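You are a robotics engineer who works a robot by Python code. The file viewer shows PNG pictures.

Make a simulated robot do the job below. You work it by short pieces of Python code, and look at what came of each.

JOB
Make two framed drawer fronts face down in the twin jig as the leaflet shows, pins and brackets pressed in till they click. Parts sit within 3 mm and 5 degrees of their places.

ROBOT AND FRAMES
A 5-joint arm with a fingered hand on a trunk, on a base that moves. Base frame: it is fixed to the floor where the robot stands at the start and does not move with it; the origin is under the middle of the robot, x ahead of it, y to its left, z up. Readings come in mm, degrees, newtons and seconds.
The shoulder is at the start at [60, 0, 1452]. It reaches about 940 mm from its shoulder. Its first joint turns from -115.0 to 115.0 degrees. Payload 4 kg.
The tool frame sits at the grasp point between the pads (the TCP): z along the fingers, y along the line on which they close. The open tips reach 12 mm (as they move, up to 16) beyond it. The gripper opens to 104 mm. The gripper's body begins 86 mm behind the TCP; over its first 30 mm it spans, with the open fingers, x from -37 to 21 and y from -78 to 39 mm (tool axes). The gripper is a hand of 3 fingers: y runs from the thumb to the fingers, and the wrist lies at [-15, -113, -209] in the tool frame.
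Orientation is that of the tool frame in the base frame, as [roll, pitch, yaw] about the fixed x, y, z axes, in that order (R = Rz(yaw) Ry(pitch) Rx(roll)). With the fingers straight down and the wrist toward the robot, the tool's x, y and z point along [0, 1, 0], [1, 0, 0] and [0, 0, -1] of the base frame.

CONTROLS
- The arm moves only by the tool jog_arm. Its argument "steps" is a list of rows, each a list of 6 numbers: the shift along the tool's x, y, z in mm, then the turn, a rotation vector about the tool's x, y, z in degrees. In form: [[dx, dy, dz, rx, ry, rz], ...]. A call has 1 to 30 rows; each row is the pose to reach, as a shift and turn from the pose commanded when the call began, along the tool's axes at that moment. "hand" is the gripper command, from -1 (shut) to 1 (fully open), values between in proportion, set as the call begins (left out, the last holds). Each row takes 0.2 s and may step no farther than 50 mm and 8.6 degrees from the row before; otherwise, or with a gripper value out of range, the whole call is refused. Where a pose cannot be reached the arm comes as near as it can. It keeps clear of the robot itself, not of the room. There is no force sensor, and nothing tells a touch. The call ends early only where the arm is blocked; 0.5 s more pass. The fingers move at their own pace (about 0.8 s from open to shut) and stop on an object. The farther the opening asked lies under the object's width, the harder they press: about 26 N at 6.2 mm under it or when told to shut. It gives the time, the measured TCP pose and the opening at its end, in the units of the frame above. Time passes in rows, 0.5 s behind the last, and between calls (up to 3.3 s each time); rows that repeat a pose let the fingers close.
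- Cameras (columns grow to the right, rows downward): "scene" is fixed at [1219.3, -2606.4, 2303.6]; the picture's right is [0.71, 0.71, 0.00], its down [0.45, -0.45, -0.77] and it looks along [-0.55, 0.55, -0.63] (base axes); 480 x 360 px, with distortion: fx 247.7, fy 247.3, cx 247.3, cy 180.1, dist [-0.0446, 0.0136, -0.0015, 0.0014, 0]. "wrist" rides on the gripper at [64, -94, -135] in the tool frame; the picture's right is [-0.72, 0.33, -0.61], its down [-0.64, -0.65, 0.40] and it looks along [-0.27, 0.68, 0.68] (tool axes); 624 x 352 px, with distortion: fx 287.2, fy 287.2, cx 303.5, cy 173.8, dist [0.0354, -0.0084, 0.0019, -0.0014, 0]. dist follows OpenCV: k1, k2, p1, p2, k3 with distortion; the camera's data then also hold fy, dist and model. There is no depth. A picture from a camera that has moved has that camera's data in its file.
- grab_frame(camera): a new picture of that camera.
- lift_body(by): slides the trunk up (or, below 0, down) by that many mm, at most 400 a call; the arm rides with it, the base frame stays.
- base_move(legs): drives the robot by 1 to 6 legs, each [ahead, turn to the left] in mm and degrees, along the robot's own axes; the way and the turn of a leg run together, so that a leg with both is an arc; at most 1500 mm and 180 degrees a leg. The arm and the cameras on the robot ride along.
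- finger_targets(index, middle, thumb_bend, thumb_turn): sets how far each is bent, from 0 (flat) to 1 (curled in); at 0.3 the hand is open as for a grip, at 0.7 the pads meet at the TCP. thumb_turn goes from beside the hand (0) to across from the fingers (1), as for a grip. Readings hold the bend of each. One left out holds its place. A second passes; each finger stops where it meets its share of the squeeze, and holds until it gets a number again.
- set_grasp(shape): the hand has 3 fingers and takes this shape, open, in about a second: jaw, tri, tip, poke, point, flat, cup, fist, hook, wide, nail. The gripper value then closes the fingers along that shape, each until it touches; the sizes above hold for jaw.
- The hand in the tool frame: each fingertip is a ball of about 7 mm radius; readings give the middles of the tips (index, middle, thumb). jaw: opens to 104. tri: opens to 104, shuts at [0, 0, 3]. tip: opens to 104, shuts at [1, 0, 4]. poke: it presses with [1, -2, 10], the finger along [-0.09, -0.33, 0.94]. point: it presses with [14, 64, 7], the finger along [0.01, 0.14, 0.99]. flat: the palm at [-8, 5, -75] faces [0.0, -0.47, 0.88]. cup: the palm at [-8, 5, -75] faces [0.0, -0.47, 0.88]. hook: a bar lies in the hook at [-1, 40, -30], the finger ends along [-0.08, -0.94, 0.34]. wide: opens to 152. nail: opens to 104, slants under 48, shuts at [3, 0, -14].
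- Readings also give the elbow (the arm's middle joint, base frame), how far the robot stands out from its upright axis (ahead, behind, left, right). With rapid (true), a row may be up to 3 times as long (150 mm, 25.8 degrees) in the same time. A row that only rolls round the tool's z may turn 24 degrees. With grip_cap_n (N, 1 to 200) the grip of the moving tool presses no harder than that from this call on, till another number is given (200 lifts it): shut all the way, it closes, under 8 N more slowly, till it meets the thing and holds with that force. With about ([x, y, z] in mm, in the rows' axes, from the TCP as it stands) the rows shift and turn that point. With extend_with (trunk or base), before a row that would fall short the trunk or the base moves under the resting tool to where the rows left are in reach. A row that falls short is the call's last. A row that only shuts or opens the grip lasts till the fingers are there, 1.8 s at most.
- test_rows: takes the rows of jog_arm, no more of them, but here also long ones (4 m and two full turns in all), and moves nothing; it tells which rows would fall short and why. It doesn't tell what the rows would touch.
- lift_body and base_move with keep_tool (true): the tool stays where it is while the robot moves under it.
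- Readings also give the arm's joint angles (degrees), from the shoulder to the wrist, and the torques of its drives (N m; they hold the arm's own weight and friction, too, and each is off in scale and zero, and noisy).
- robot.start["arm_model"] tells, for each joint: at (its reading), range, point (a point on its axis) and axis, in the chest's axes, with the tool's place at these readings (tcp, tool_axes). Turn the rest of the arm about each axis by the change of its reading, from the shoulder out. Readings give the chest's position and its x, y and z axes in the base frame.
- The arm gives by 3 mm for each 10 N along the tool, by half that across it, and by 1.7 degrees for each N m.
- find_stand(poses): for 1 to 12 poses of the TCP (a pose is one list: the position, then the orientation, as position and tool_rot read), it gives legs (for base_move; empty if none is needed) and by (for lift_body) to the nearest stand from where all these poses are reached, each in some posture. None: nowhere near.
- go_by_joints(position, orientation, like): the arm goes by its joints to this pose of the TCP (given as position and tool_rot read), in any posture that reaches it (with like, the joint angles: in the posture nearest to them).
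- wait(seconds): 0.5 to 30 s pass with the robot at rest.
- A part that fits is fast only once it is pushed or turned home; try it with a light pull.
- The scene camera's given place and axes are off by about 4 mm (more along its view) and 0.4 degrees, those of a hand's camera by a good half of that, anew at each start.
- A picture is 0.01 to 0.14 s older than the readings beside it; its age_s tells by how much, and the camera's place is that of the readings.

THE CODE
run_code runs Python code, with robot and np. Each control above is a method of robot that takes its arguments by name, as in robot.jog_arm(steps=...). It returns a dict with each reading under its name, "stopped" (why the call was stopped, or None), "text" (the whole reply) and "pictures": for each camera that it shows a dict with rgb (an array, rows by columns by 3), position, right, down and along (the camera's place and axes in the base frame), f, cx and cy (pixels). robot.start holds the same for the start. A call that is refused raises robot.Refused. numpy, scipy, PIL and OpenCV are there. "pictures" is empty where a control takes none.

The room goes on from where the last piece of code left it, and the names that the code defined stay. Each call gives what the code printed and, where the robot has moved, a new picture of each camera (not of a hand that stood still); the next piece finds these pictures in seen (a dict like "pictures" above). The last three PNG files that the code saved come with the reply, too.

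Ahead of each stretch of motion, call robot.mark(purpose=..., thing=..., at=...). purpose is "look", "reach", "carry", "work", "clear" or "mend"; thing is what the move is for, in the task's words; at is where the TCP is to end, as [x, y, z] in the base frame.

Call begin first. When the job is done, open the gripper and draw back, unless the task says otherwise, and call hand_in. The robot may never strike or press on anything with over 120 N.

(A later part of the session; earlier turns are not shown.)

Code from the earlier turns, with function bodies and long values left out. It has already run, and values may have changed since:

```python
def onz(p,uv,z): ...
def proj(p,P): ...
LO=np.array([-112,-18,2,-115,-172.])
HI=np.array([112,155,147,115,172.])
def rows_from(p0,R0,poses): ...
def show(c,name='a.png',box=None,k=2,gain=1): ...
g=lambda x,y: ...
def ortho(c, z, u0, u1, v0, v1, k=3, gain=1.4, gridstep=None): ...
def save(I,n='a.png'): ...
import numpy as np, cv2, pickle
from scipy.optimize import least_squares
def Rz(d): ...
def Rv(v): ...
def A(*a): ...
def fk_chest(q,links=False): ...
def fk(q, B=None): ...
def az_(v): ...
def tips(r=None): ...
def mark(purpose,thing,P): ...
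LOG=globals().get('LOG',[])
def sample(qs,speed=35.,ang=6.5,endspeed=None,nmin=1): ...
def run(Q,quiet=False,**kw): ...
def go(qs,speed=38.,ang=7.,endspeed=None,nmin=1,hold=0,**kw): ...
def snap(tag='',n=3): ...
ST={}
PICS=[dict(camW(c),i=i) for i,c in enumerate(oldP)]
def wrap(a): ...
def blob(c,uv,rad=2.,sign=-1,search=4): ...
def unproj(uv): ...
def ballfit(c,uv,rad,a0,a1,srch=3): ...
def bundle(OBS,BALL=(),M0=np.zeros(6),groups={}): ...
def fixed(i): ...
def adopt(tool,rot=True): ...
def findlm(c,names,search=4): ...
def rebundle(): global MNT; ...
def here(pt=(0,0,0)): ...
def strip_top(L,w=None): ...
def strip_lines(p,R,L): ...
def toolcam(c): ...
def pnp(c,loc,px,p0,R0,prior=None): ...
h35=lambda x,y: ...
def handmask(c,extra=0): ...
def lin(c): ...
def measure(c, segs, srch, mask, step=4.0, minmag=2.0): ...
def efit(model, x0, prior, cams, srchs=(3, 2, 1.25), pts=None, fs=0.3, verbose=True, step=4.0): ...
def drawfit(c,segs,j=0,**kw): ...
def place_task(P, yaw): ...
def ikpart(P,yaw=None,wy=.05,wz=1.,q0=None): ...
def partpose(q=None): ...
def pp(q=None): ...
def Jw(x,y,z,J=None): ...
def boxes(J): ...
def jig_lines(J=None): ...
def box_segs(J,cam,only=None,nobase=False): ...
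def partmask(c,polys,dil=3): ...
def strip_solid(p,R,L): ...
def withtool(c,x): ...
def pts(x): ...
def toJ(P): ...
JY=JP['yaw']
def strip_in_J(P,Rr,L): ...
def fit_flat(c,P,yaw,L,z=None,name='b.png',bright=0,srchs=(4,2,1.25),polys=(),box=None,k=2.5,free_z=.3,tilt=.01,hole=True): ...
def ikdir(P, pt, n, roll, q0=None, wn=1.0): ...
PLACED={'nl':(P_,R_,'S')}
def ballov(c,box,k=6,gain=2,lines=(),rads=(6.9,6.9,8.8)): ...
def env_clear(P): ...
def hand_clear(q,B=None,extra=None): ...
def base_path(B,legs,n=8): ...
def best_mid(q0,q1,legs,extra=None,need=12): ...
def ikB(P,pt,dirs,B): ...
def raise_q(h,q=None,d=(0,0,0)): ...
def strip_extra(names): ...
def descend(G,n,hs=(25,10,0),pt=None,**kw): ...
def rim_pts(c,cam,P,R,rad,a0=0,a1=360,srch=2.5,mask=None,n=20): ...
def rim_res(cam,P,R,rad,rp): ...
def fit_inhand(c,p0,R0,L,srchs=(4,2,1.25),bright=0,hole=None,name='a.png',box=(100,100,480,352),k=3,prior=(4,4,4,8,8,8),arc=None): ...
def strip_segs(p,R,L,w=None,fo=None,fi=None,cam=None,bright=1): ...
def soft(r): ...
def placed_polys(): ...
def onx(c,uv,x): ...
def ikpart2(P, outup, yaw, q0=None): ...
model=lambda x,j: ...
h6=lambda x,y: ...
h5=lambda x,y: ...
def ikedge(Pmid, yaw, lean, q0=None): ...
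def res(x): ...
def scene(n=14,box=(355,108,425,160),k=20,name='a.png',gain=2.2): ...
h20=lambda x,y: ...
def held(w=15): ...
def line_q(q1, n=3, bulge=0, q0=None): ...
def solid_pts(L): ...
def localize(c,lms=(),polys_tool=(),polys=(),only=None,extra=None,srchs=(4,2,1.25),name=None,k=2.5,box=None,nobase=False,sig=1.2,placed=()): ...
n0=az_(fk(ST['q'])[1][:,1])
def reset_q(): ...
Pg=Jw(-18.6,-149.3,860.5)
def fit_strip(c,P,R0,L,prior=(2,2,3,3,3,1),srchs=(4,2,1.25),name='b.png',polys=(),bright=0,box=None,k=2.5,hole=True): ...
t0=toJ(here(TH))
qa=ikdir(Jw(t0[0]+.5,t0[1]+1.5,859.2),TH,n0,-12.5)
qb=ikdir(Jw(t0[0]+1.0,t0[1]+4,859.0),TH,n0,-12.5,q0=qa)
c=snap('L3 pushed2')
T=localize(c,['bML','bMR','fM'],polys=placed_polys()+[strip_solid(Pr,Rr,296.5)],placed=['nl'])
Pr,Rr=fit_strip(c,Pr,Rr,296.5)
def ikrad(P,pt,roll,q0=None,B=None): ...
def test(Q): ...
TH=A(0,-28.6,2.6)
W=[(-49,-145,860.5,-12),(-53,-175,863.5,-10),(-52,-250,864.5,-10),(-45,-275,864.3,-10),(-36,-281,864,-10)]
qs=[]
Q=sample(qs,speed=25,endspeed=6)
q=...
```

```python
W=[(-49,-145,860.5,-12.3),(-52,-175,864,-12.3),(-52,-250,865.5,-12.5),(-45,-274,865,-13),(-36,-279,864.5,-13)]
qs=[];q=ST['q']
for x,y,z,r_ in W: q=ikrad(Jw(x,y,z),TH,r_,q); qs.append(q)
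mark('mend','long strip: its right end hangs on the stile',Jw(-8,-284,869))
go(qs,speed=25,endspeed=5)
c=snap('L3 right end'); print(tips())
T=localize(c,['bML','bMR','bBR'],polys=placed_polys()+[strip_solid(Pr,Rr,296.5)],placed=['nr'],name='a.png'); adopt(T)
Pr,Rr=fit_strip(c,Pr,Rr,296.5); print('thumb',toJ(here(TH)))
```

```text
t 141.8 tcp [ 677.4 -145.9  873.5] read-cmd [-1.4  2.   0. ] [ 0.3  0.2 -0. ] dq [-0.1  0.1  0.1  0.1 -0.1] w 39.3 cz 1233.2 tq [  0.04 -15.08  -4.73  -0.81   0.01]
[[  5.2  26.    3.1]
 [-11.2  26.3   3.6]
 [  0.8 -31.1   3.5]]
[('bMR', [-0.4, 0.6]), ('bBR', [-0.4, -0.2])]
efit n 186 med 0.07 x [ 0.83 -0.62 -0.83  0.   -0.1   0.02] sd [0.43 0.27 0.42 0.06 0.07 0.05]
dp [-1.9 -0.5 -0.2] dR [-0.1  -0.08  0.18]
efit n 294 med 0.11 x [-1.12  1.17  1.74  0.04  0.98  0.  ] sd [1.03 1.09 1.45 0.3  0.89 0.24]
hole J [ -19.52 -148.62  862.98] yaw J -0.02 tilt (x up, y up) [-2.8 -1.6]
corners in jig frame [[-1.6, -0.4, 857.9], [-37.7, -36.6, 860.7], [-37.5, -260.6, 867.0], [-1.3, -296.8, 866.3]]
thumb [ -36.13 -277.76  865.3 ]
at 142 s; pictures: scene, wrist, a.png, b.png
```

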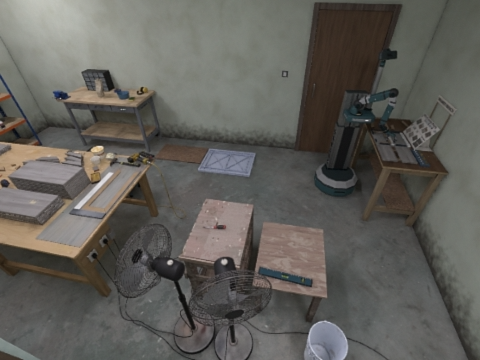

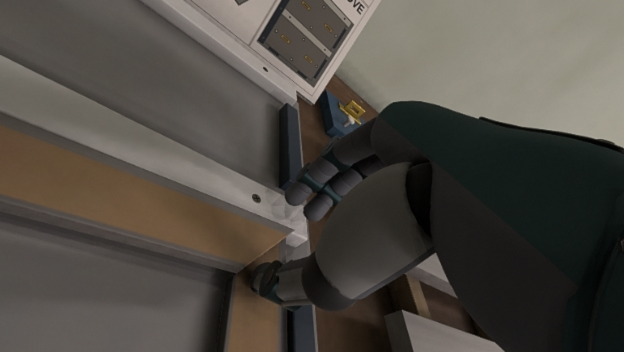

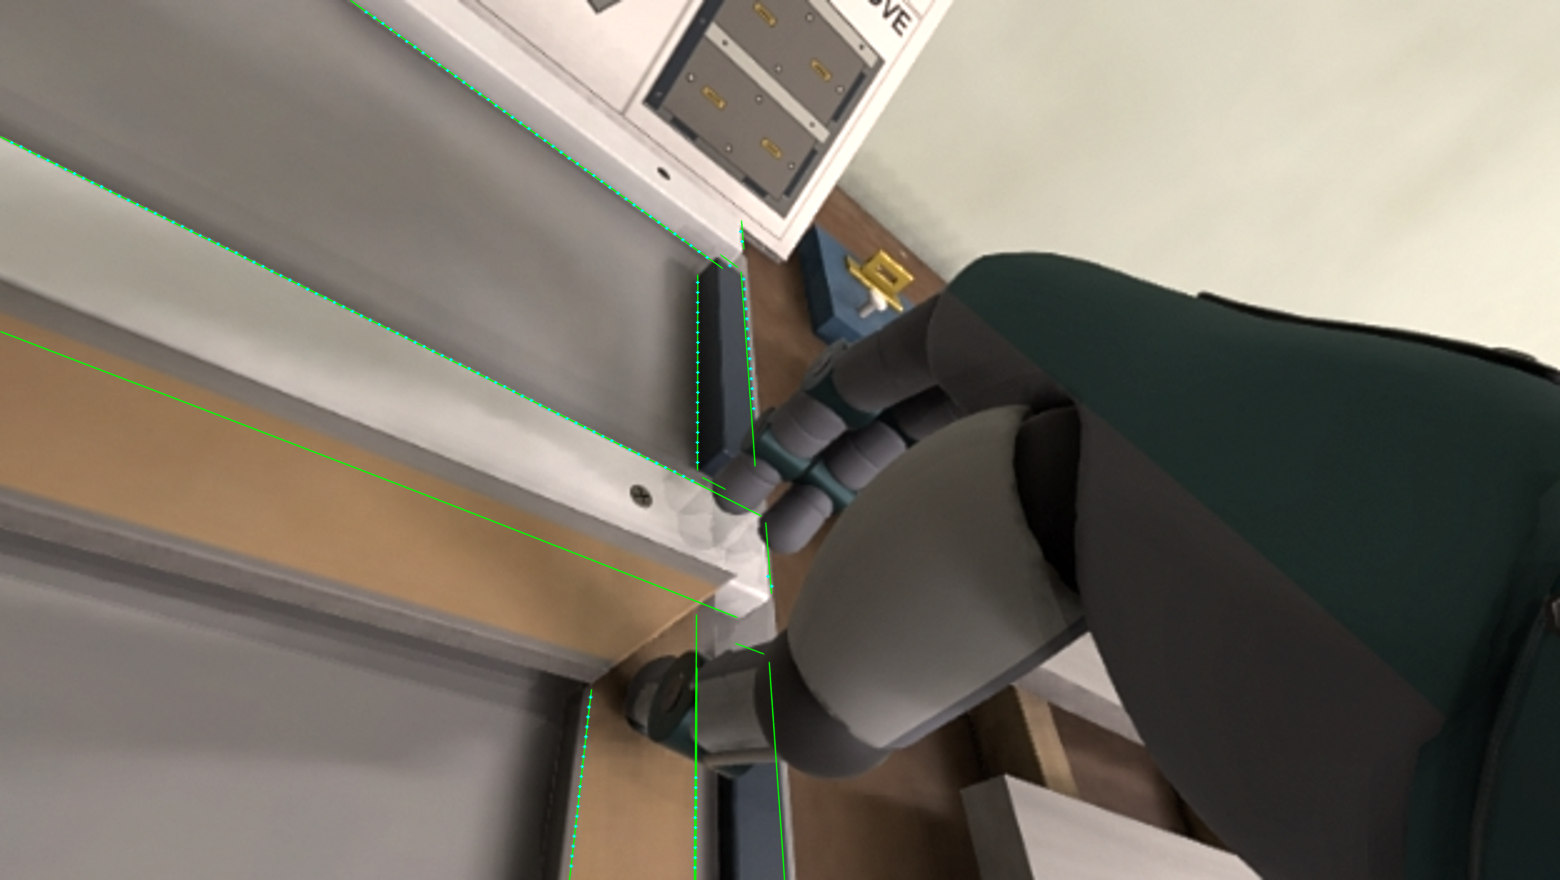

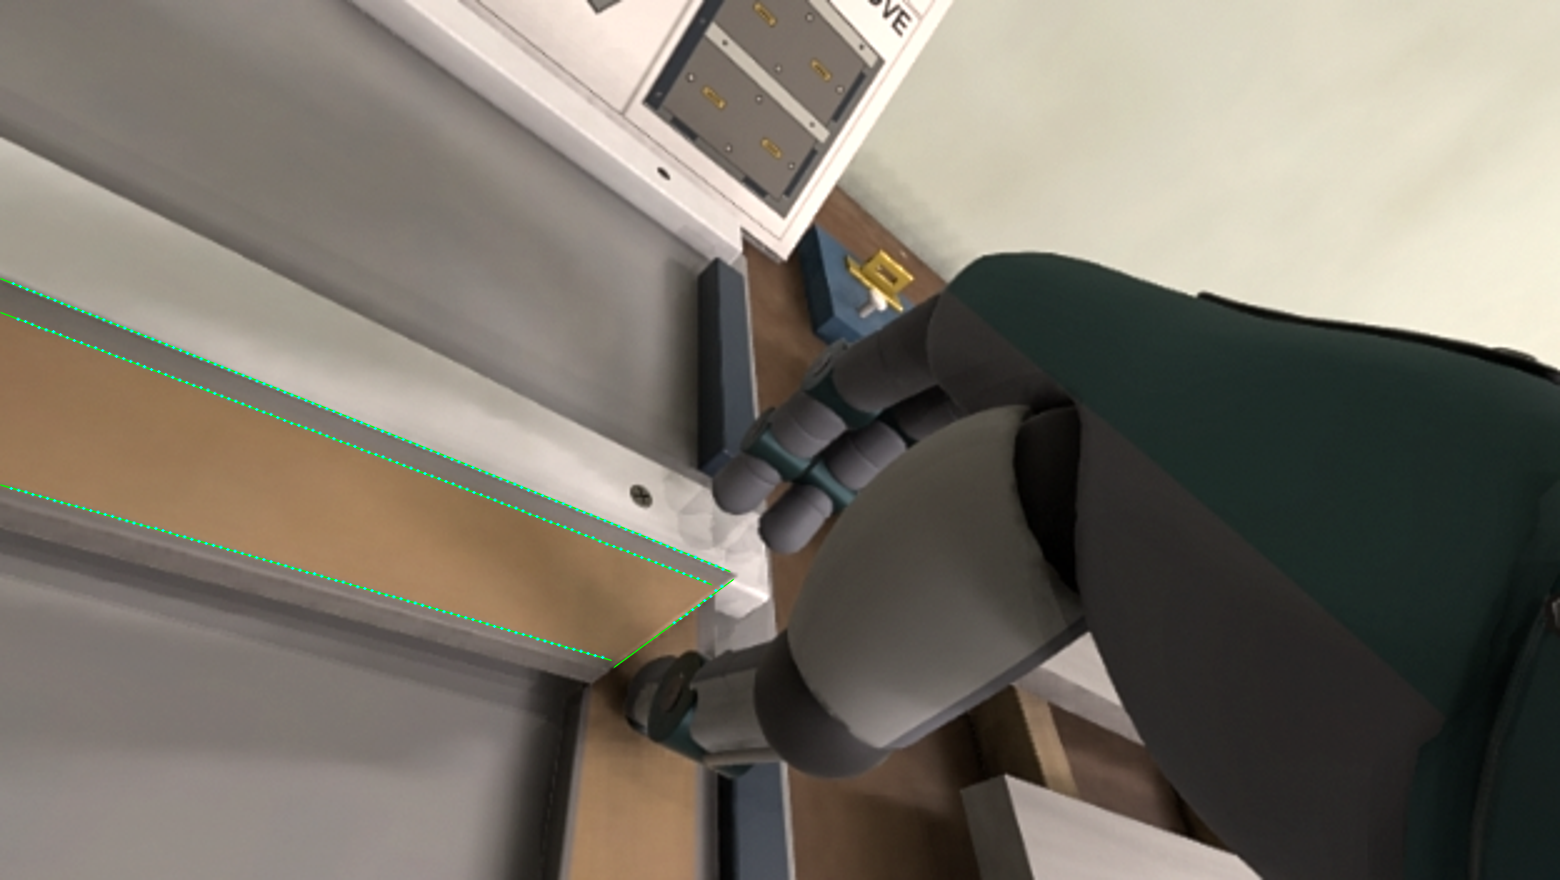

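```python
TH=tips()[2]; t0=toJ(here(TH)); print(t0)
qa=ikrad(Jw(-33.2,-276.3,863.8),TH,-13); qb=ikrad(Jw(-32.5,-273.0,863.8),TH,-13,qa)
run([(ST['q']+qa)/2,qa,(qa+qb)/2,qb])
c=snap('L3 right end 2'); print(tips())
T=localize(c,['bML','bMR','bBR'],polys=placed_polys()+[strip_solid(Pr,Rr,296.5)],placed=['nr']); adopt(T)
show(c,'a.png',box=(150,150,400,352),k=5,gain=1.6); print('thumb',toJ(here(tips()[2])))
```

```text
[ -38.   -276.28  863.87]
t 143.1 tcp [ 683.9 -143.3  870.5] read-cmd [-0.3 -0.5 -3.7] [ 0.3  0.4 -0.2] dq [-0.   0.4 -0.2  0.1  0.1] w 34.4 cz 1233.3 tq [ -1.   -16.5   -4.58  -1.28   0.3 ]
[[  5.2  26.    3.1]
 [-11.2  26.3   3.6]
 [ -3.2 -21.6   1.8]]
[('bMR', [-1.4, 0.8]), ('bBR', [-1.1, 0.4])]
efit n 158 med 0.06 x [ 0.06 -0.54  0.58 -0.07 -0.09  0.04] sd [0.47 0.34 0.47 0.07 0.08 0.07]
dp [-1.5 -1.9 -1.9] dR [0.15 0.14 0.01]
thumb [ -24.93 -280.8   865.9 ]
at 143 s; pictures: scene, wrist, a.png
```

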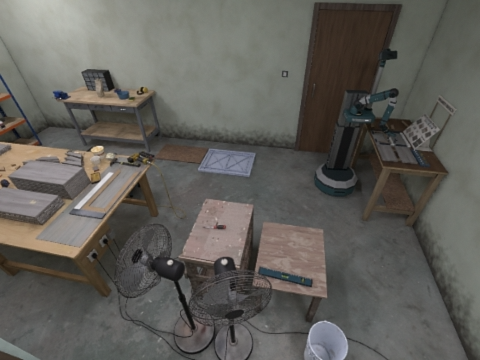

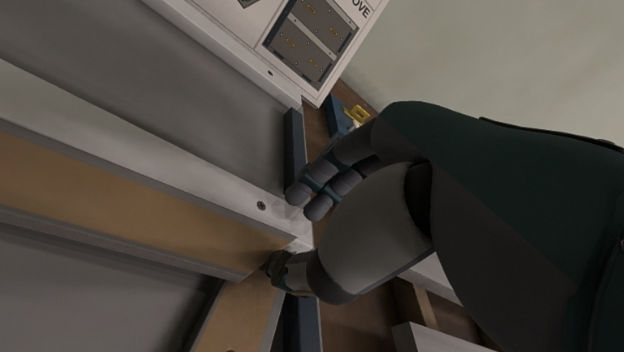

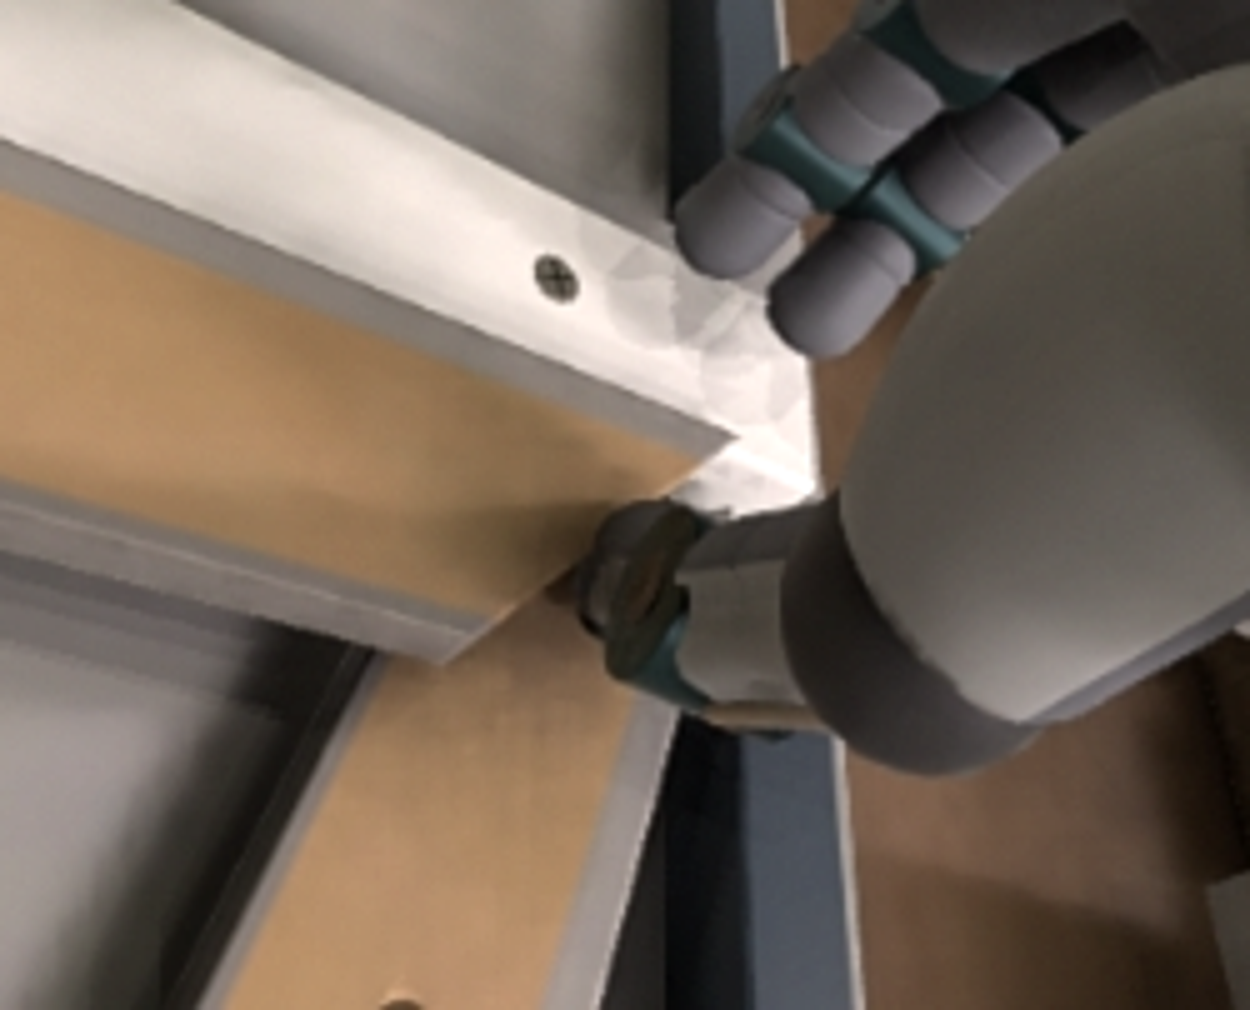

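```python
for l,q in LOG[-6:]: print(l['clock'],l['bend'],l['fingertips'][2],l['gripper_width'],np.array(l['joint torques'])[[0,1,3,5,6]])
show(c,'a.png',k=2.5,gain=1.6)
f_=fixed(c); save(ortho(f_,855.7,560,740,-200,-20,k=5,gridstep=20),'b.png')
save(ortho(fixed(PICS[-2]),855.7,560,740,-200,-20,k=5,gridstep=20),'c.png'); print(toJ(f_['position']))
```

```text
135.4 [0.61, 0.61, 0.55, 1.0] [0.1, -28.6, 2.6] 30.5 [  0.06 -14.92  -3.11  -0.38   0.09]
136.8 [0.55, 0.55, 0.55, 1.0] [0.1, -28.6, 2.6] 37.1 [  0.14 -13.98  -1.59  -0.7    0.03]
138.3 [0.55, 0.55, 0.55, 1.0] [0.1, -28.6, 2.6] 37.4 [ -0.14 -15.67  -2.24  -0.74   0.11]
139.4 [0.55, 0.55, 0.54, 1.0] [-0.4, -28.8, 3.5] 38.2 [ -0.5  -15.83  -3.82  -1.12   0.25]
141.8 [0.55, 0.55, 0.53, 1.0] [0.8, -31.1, 3.5] 39.3 [  0.04 -15.08  -4.73  -0.81   0.01]
143.1 [0.55, 0.55, 0.58, 1.0] [-3.2, -21.6, 1.8] 34.4 [ -1.   -16.5   -4.58  -1.28   0.3 ]
[ -99.   -188.18  982.97]
at 143 s; pictures: a.png, b.png, c.png
```

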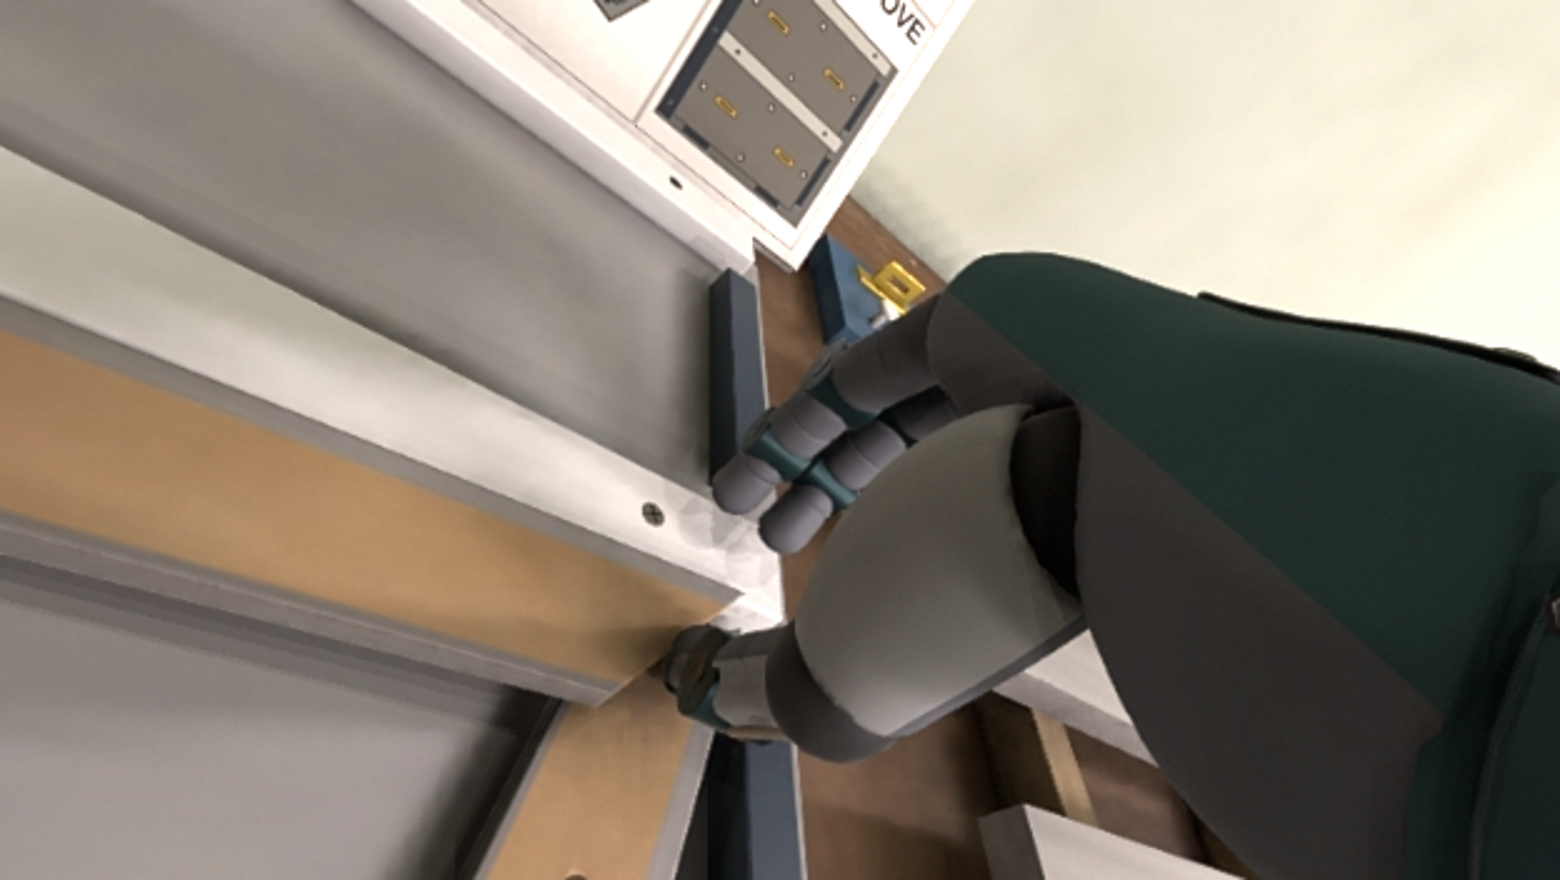

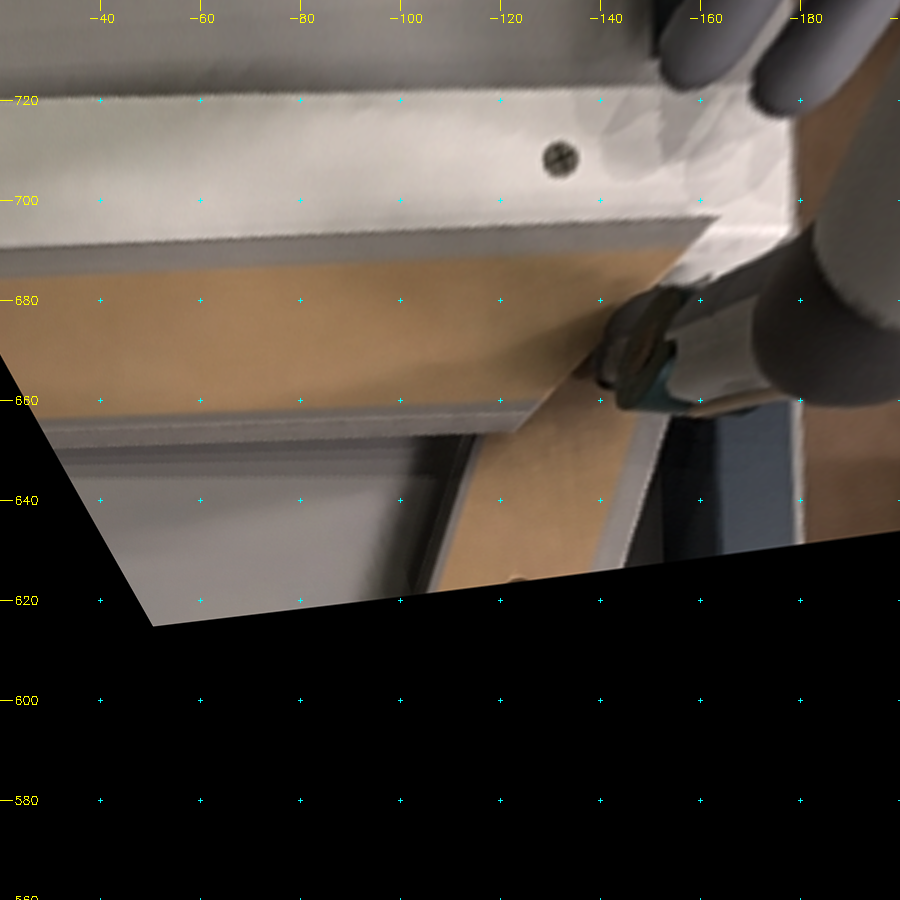

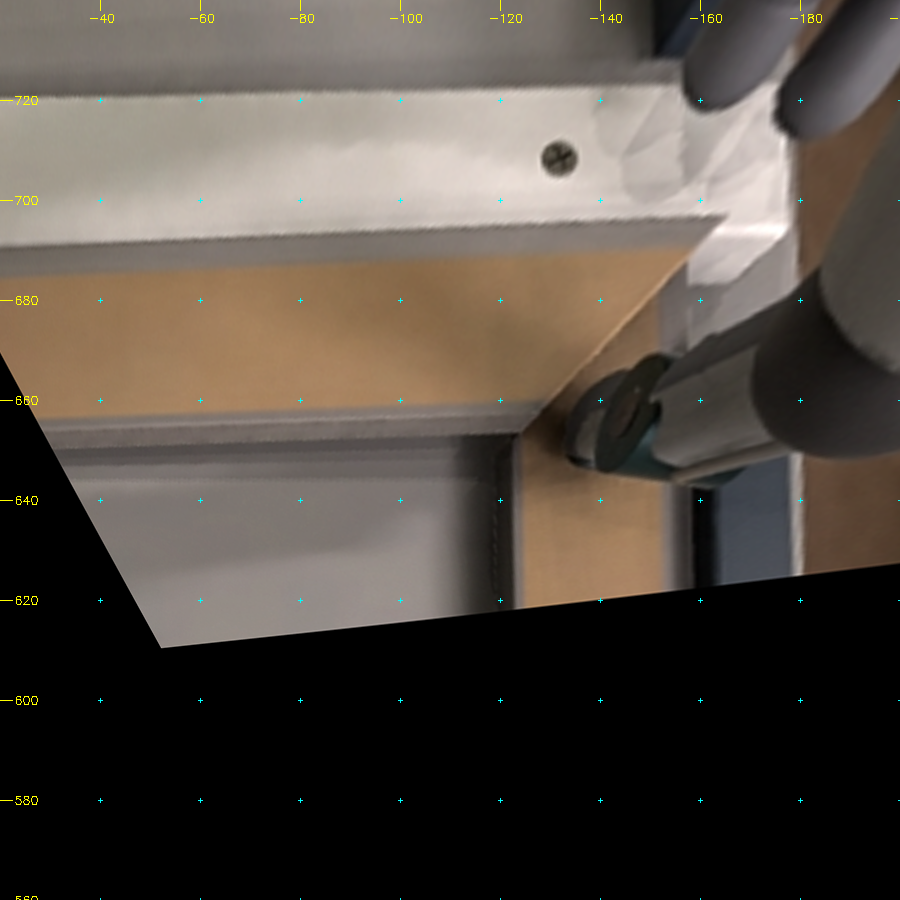

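```python
MF=A(-11.2,26.3,3.6); TH=A(0,-28.6,2.6)
qa=raise_q(7,d=(-2,-2,0)); qb=raise_q(18,d=(-10,0,0))
qd=ikrad(Jw(-88,-218,878),MF,18); qc=raise_q(6,(qb+qd)/2)
for q in (qa,qb,qc,qd): p,R=fk(q); print(q,toJ(p+R@TH),toJ(p+R@MF))
Q=sample([qa,qb,qc,qd],speed=22,endspeed=8); test(Q)
mark('mend','right short strip: push it back against its stop',Jw(-110,-250,868))
run(Q)
c=snap('nr swung'); print(tips()); show(c,'a.png',k=2.5,gain=1.6)
```

```text
[-65.5   51.16 133.87 -54.92  -0.12] [ -32.3  -277.62  870.58] [  15.39 -304.87  881.69]
[-65.45  48.94 136.24 -55.07  -0.15] [ -40.26 -275.46  881.58] [   7.42 -302.73  892.7 ]
[-69.55  42.1  138.57 -35.19  -0.28] [ -83.05 -234.22  887.35] [ -32.49 -258.13  883.83]
[-73.66  37.75 139.98 -16.87  -0.41] [-137.34 -198.39  895.92] [ -88. -218.  878.]
every row is in reach
fingertips at the last pose, as now bent (base frame): [[534.0, 284.0, 878.0], [541.0, 269.0, 878.0], [499.0, 257.0, 893.0]]
t 145.3 tcp [576.7 -65.1 888.9] read-cmd [-0.8  0.1 -0.7] [-0.2 -0.7  0.2] dq [ 0.1  0.6  0.3 -1.4 -0.2] w 37.3 cz 1233.5 tq [  0.03 -12.7   -3.22  -0.12   0.09]
[[  5.2  26.    3.1]
 [-11.2  26.3   3.6]
 [  0.1 -27.3   3.4]]
at 145 s; pictures: scene, wrist, a.png
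```

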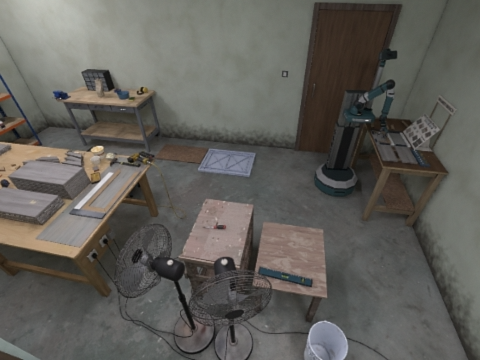

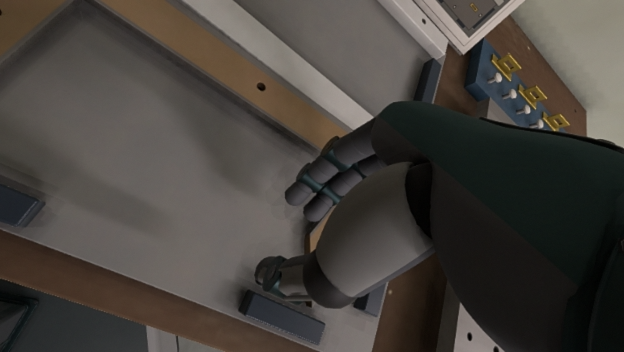

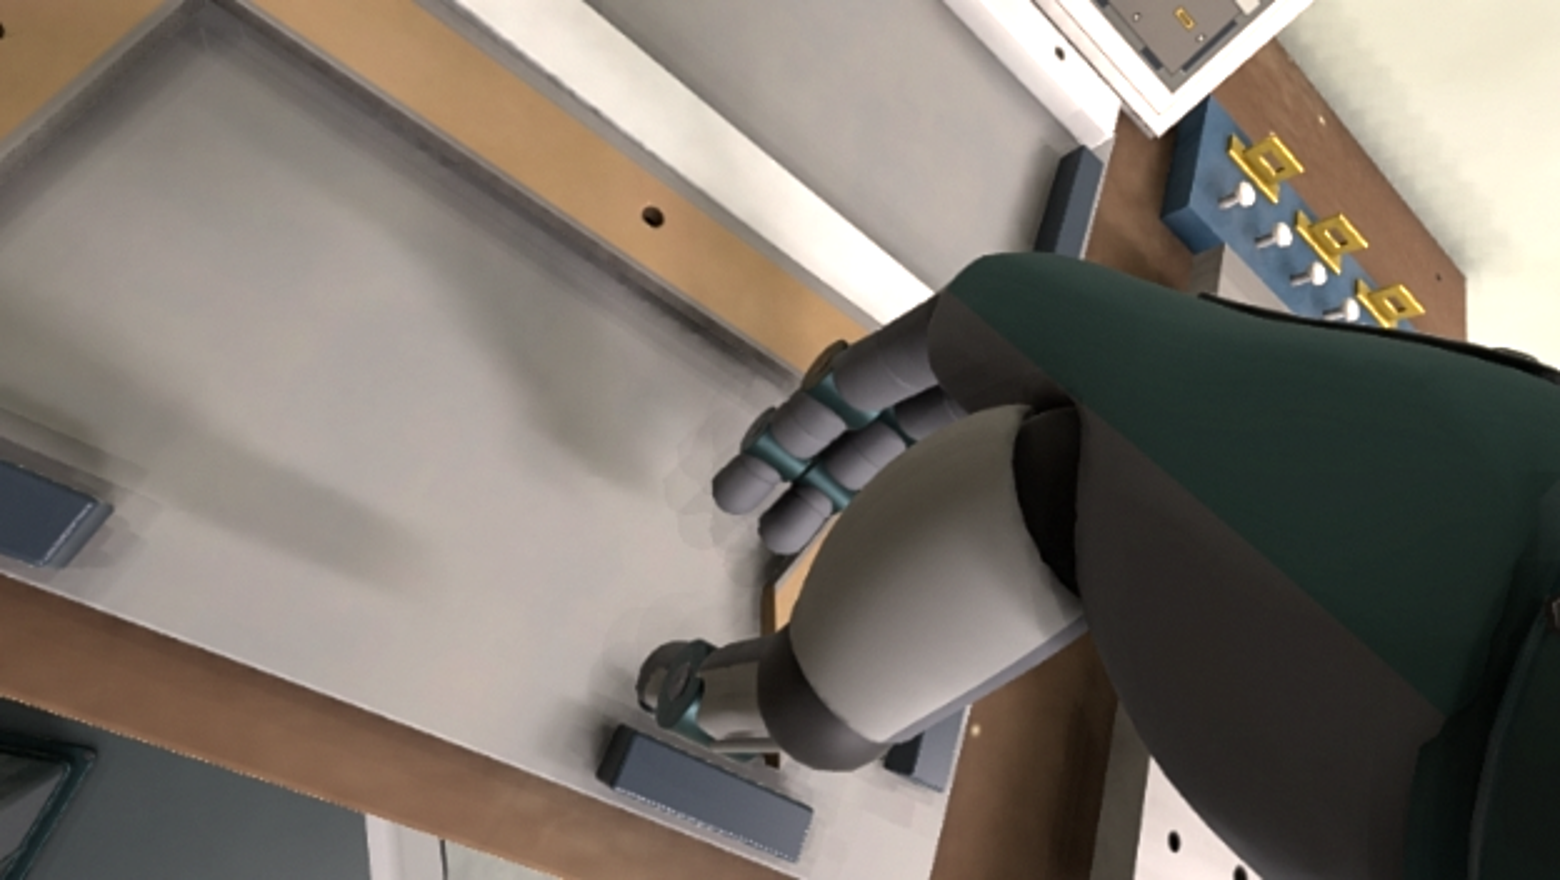

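```python
Pn=Jw(-66.5,-262.7,855.7); Rn=Rz(JY-90-16)
T=localize(c,['bBR','bMR'],polys=[strip_solid(*PLACED['nl'][:2],146.3),strip_solid(Pn,Rn,146.3),strip_solid(Pr,Rr,296.5)],placed=['nl'],name='a.png'); adopt(T)
f_=fixed(c)
for a in [(775,585),(778,765),(762,590)]: print(toJ(onz(f_,g(*a),855.7)))
strip_in_J(Pn,Rn,146.3)
Pr2,Rr2=fit_strip(c,Jw(-18.4,-148.8,861.2),Rr,296.5)
print(toJ(here(MF)))
```

```text
[('bBR', [-0.4, 0.6])]
efit n 160 med 0.13 x [-0.22  0.93 -0.31 -0.03 -0.18  0.01] sd [0.08 0.17 0.19 0.08 0.06 0.04]
dp [-2.  -1.5 -1.3] dR [-0.15 -0.8   0.13]
[ -96.8 -233.2  855.7]
[-141.49 -254.83  855.7 ]
[-100.05 -229.75  855.7 ]
corners in jig frame [[-1.2, -300.3, 855.7], [-26.0, -255.5, 855.7], [-97.0, -235.1, 855.7], [-141.8, -259.9, 855.7]]
efit n 218 med 0.09 x [-0.57  1.05 -0.26 -0.29 -2.99  0.21] sd [1.36 0.2  1.96 0.57 0.92 0.41]
hole J [ -18.95 -147.73  860.94] yaw J 0.28 tilt (x up, y up) [ 0.2 -1.9]
corners in jig frame [[-1.6, 0.5, 856.1], [-37.6, -35.8, 857.1], [-36.5, -259.8, 864.6], [-0.1, -295.8, 866.0]]
[ -88.25 -217.66  879.04]
at 145 s; pictures: a.png, b.png
```

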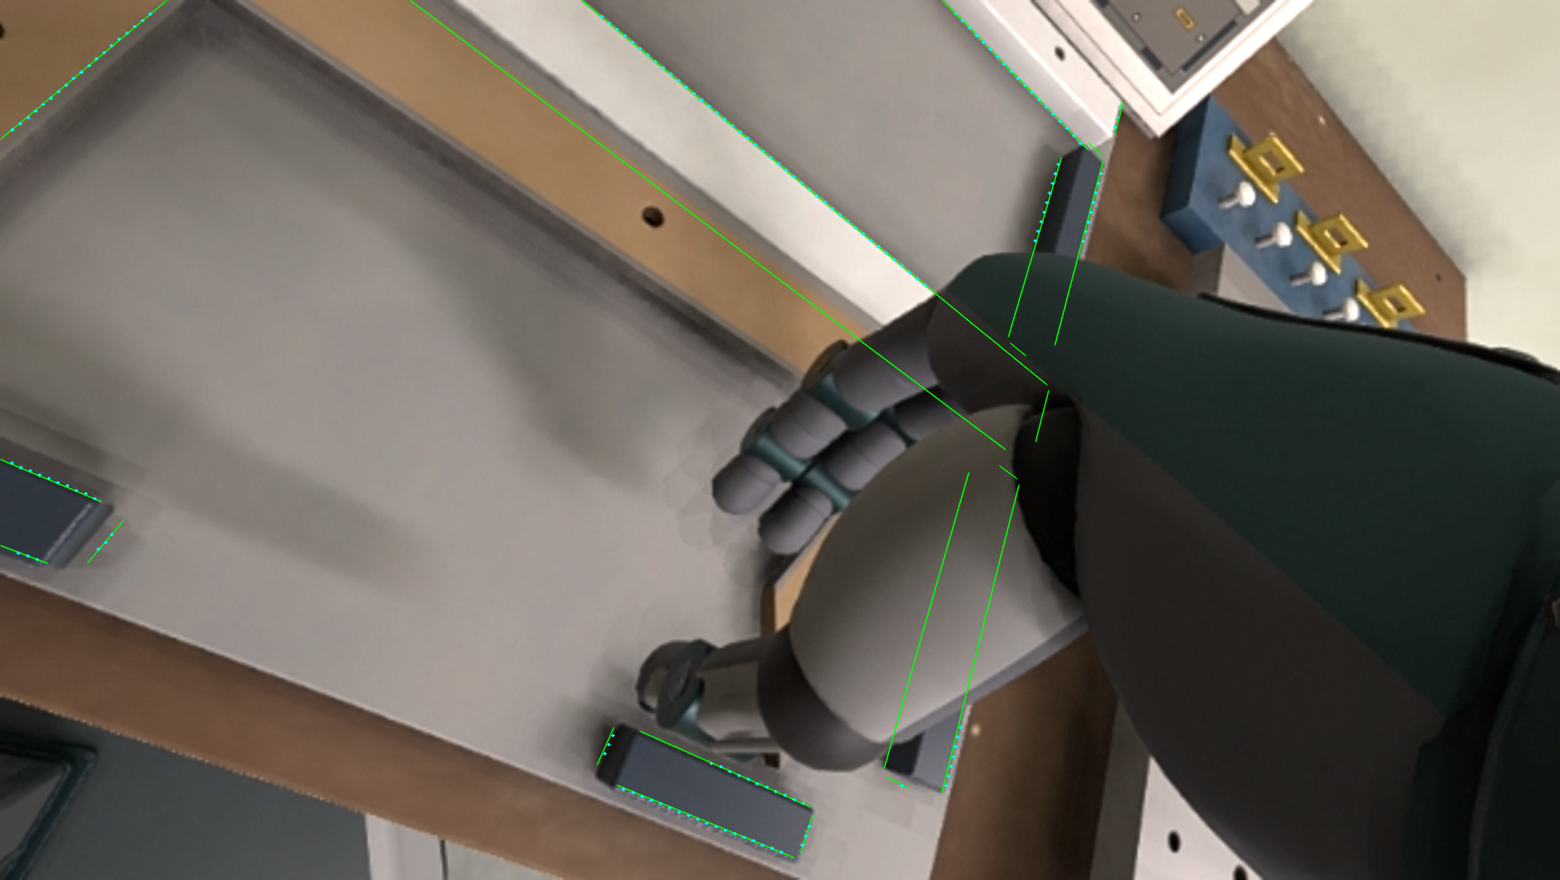

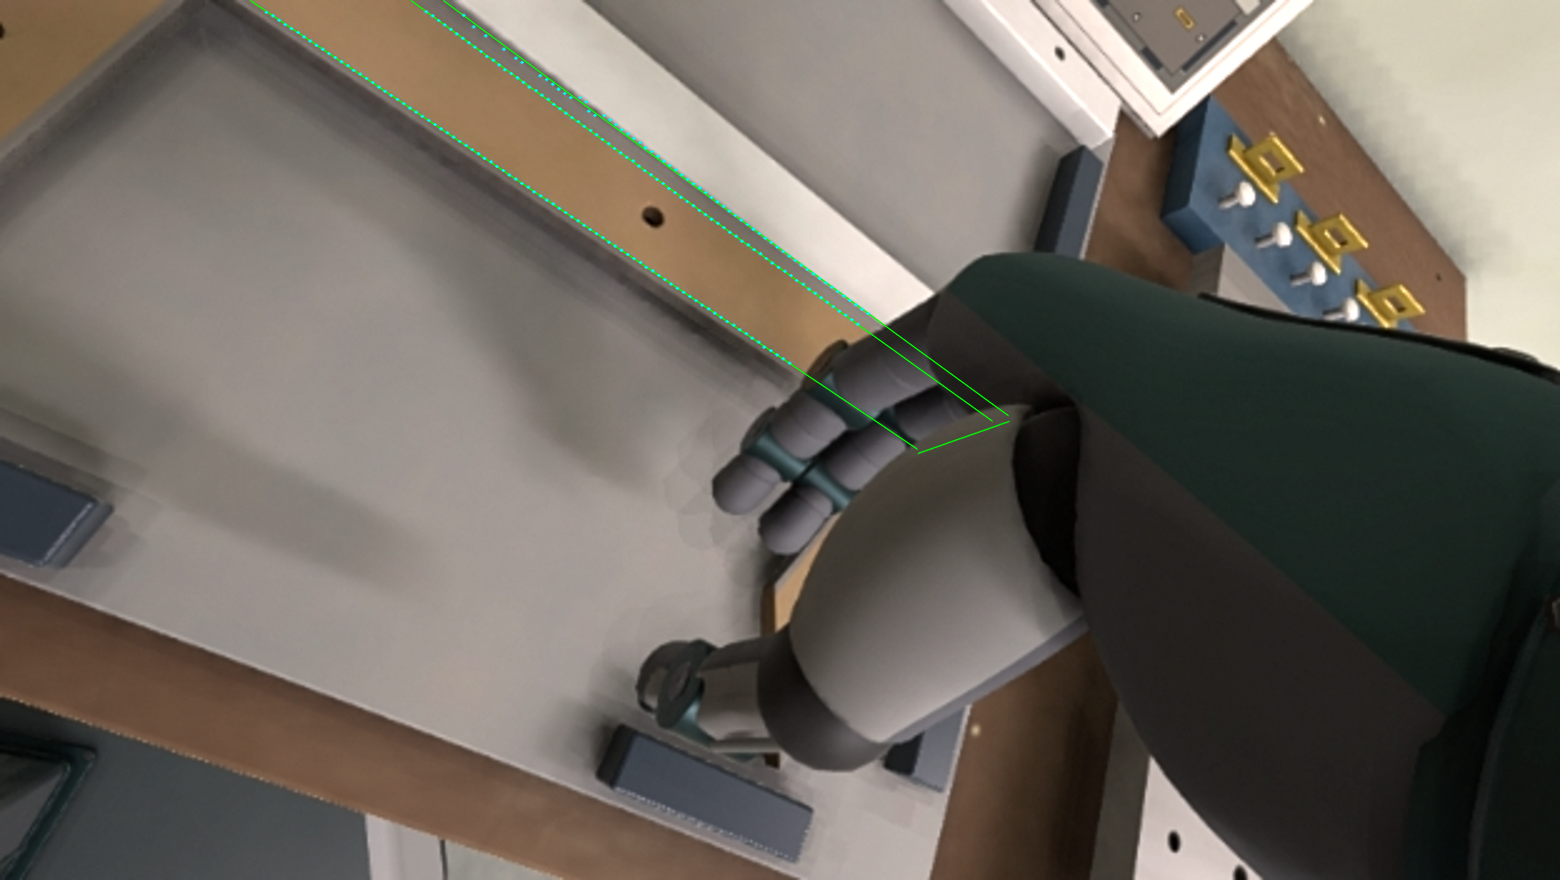

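```python
W=[(-84,-221,862),(-82,-225,857.2),(-83.5,-232,856.8),(-90,-244,856.8),(-96,-255.2,856.8)]
qs=[];q=ST['q']
for x,y,z in W: q=ikrad(Jw(x,y,z),MF,18,q); qs.append(q)
Q=sample(qs,speed=8,endspeed=2); test(Q); run(Q)
c=snap('nr pushed back'); print(tips()); show(c,'a.png',k=2.5,gain=1.6)
```

```text
every row is in reach
fingertips at the last pose, as now bent (base frame): [[551.0, 250.0, 856.0], [557.0, 234.0, 856.0], [506.0, 227.0, 873.0]]
t 148.0 tcp [573.2 -99.6 867.4] read-cmd [ 1.2  0.6 -1. ] [-0.1  0.5  0.2] dq [-0.2  0.5 -0.  -0.8 -0.3] w 37.3 cz 1232.5 tq [  0.63 -13.05  -2.61  -0.17   0.02]
[[  5.2  26.    3.1]
 [-10.3  25.    4.3]
 [  0.1 -27.3   3.4]]
at 148 s; pictures: scene, wrist, a.png
```

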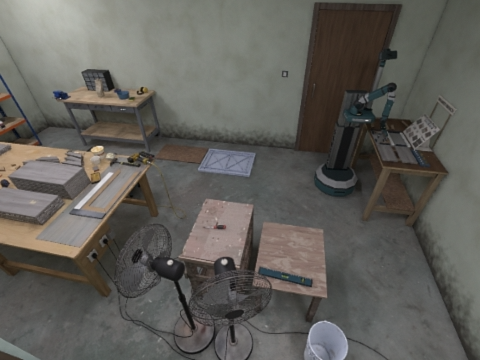

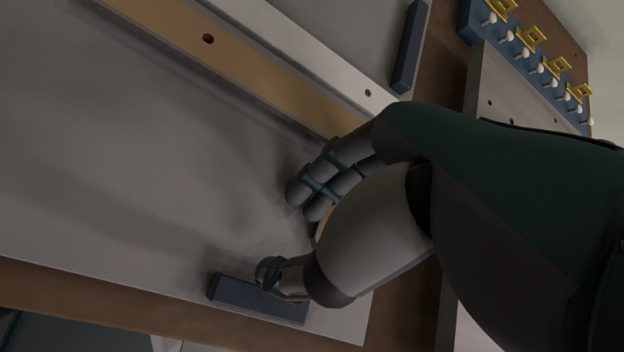

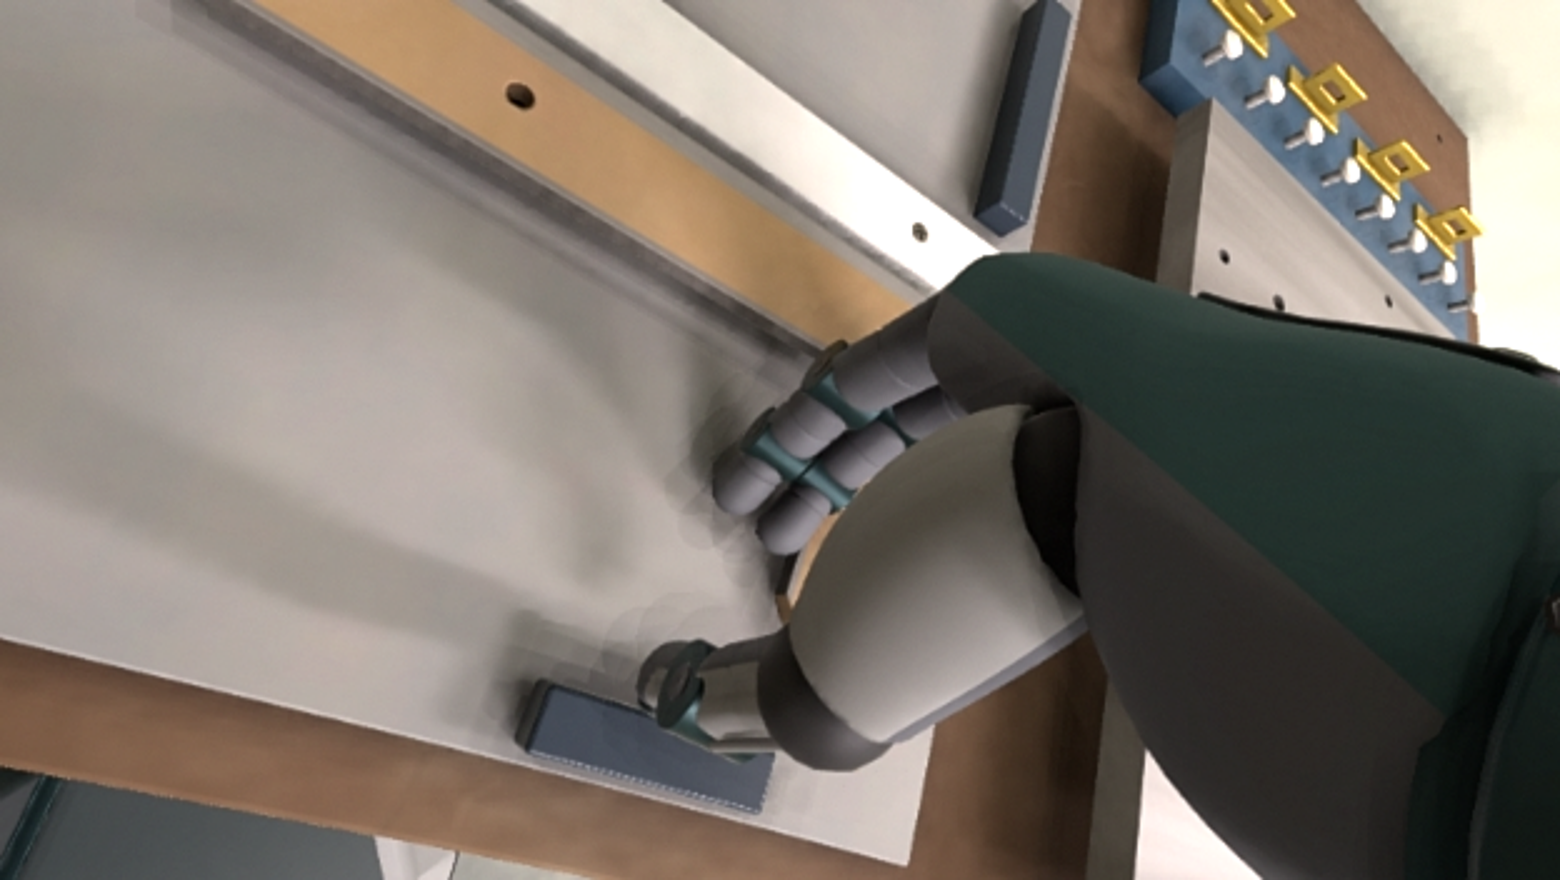

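```python
T=localize(c,['bMR'],polys=[strip_solid(*PLACED['nr'][:2],146.3),strip_solid(Pr,Rr,296.5)],name='a.png'); adopt(T)
f_=fixed(c)
for a in [(787,593)]: print(toJ(onz(f_,g(*a),856.5)))
hp=blob(c,g(520,95),rad=4.5); print(hp,[toJ(onz(f_,hp,z)).round(1) for z in (856.5,861.2)])
Pr2,Rr2=fit_strip(c,toJ(onz(f_,hp,856.5))*0+onz(f_,hp,856.5),Rz(JY),296.5,prior=(2,2,3,2,1,1))
print(toJ(here(tips()[1])))
```

```text
[('bMR', [-1.0, 0.7])]
efit n 111 med 0.09 x [-0.13  0.19  0.8  -0.07 -0.03 -0.01] sd [0.08 0.28 0.25 0.1  0.11 0.08]
dp [-0.3 -0.8 -0.3] dR [-0.33 -0.43  0.39]
[-109.85 -261.01  856.5 ]
[207.86  38.26] [array([ -20.6, -148.4,  856.5]), array([ -24. , -148.9,  861.2])]
efit n 223 med 0.12 x [-1.82 -0.29  2.77 -1.28 -0.99 -1.07] sd [1.   0.18 1.43 0.51 0.72 0.36]
hole J [ -22.43 -148.69  859.27] yaw J -1.06 tilt (x up, y up) [ 1.  -1.3]
corners in jig frame [[-1.5, -0.8, 856.3], [-38.4, -36.4, 856.5], [-42.6, -260.4, 861.4], [-7.1, -297.2, 862.9]]
[ -95.42 -253.22  857.46]
at 148 s; pictures: a.png, b.png
```

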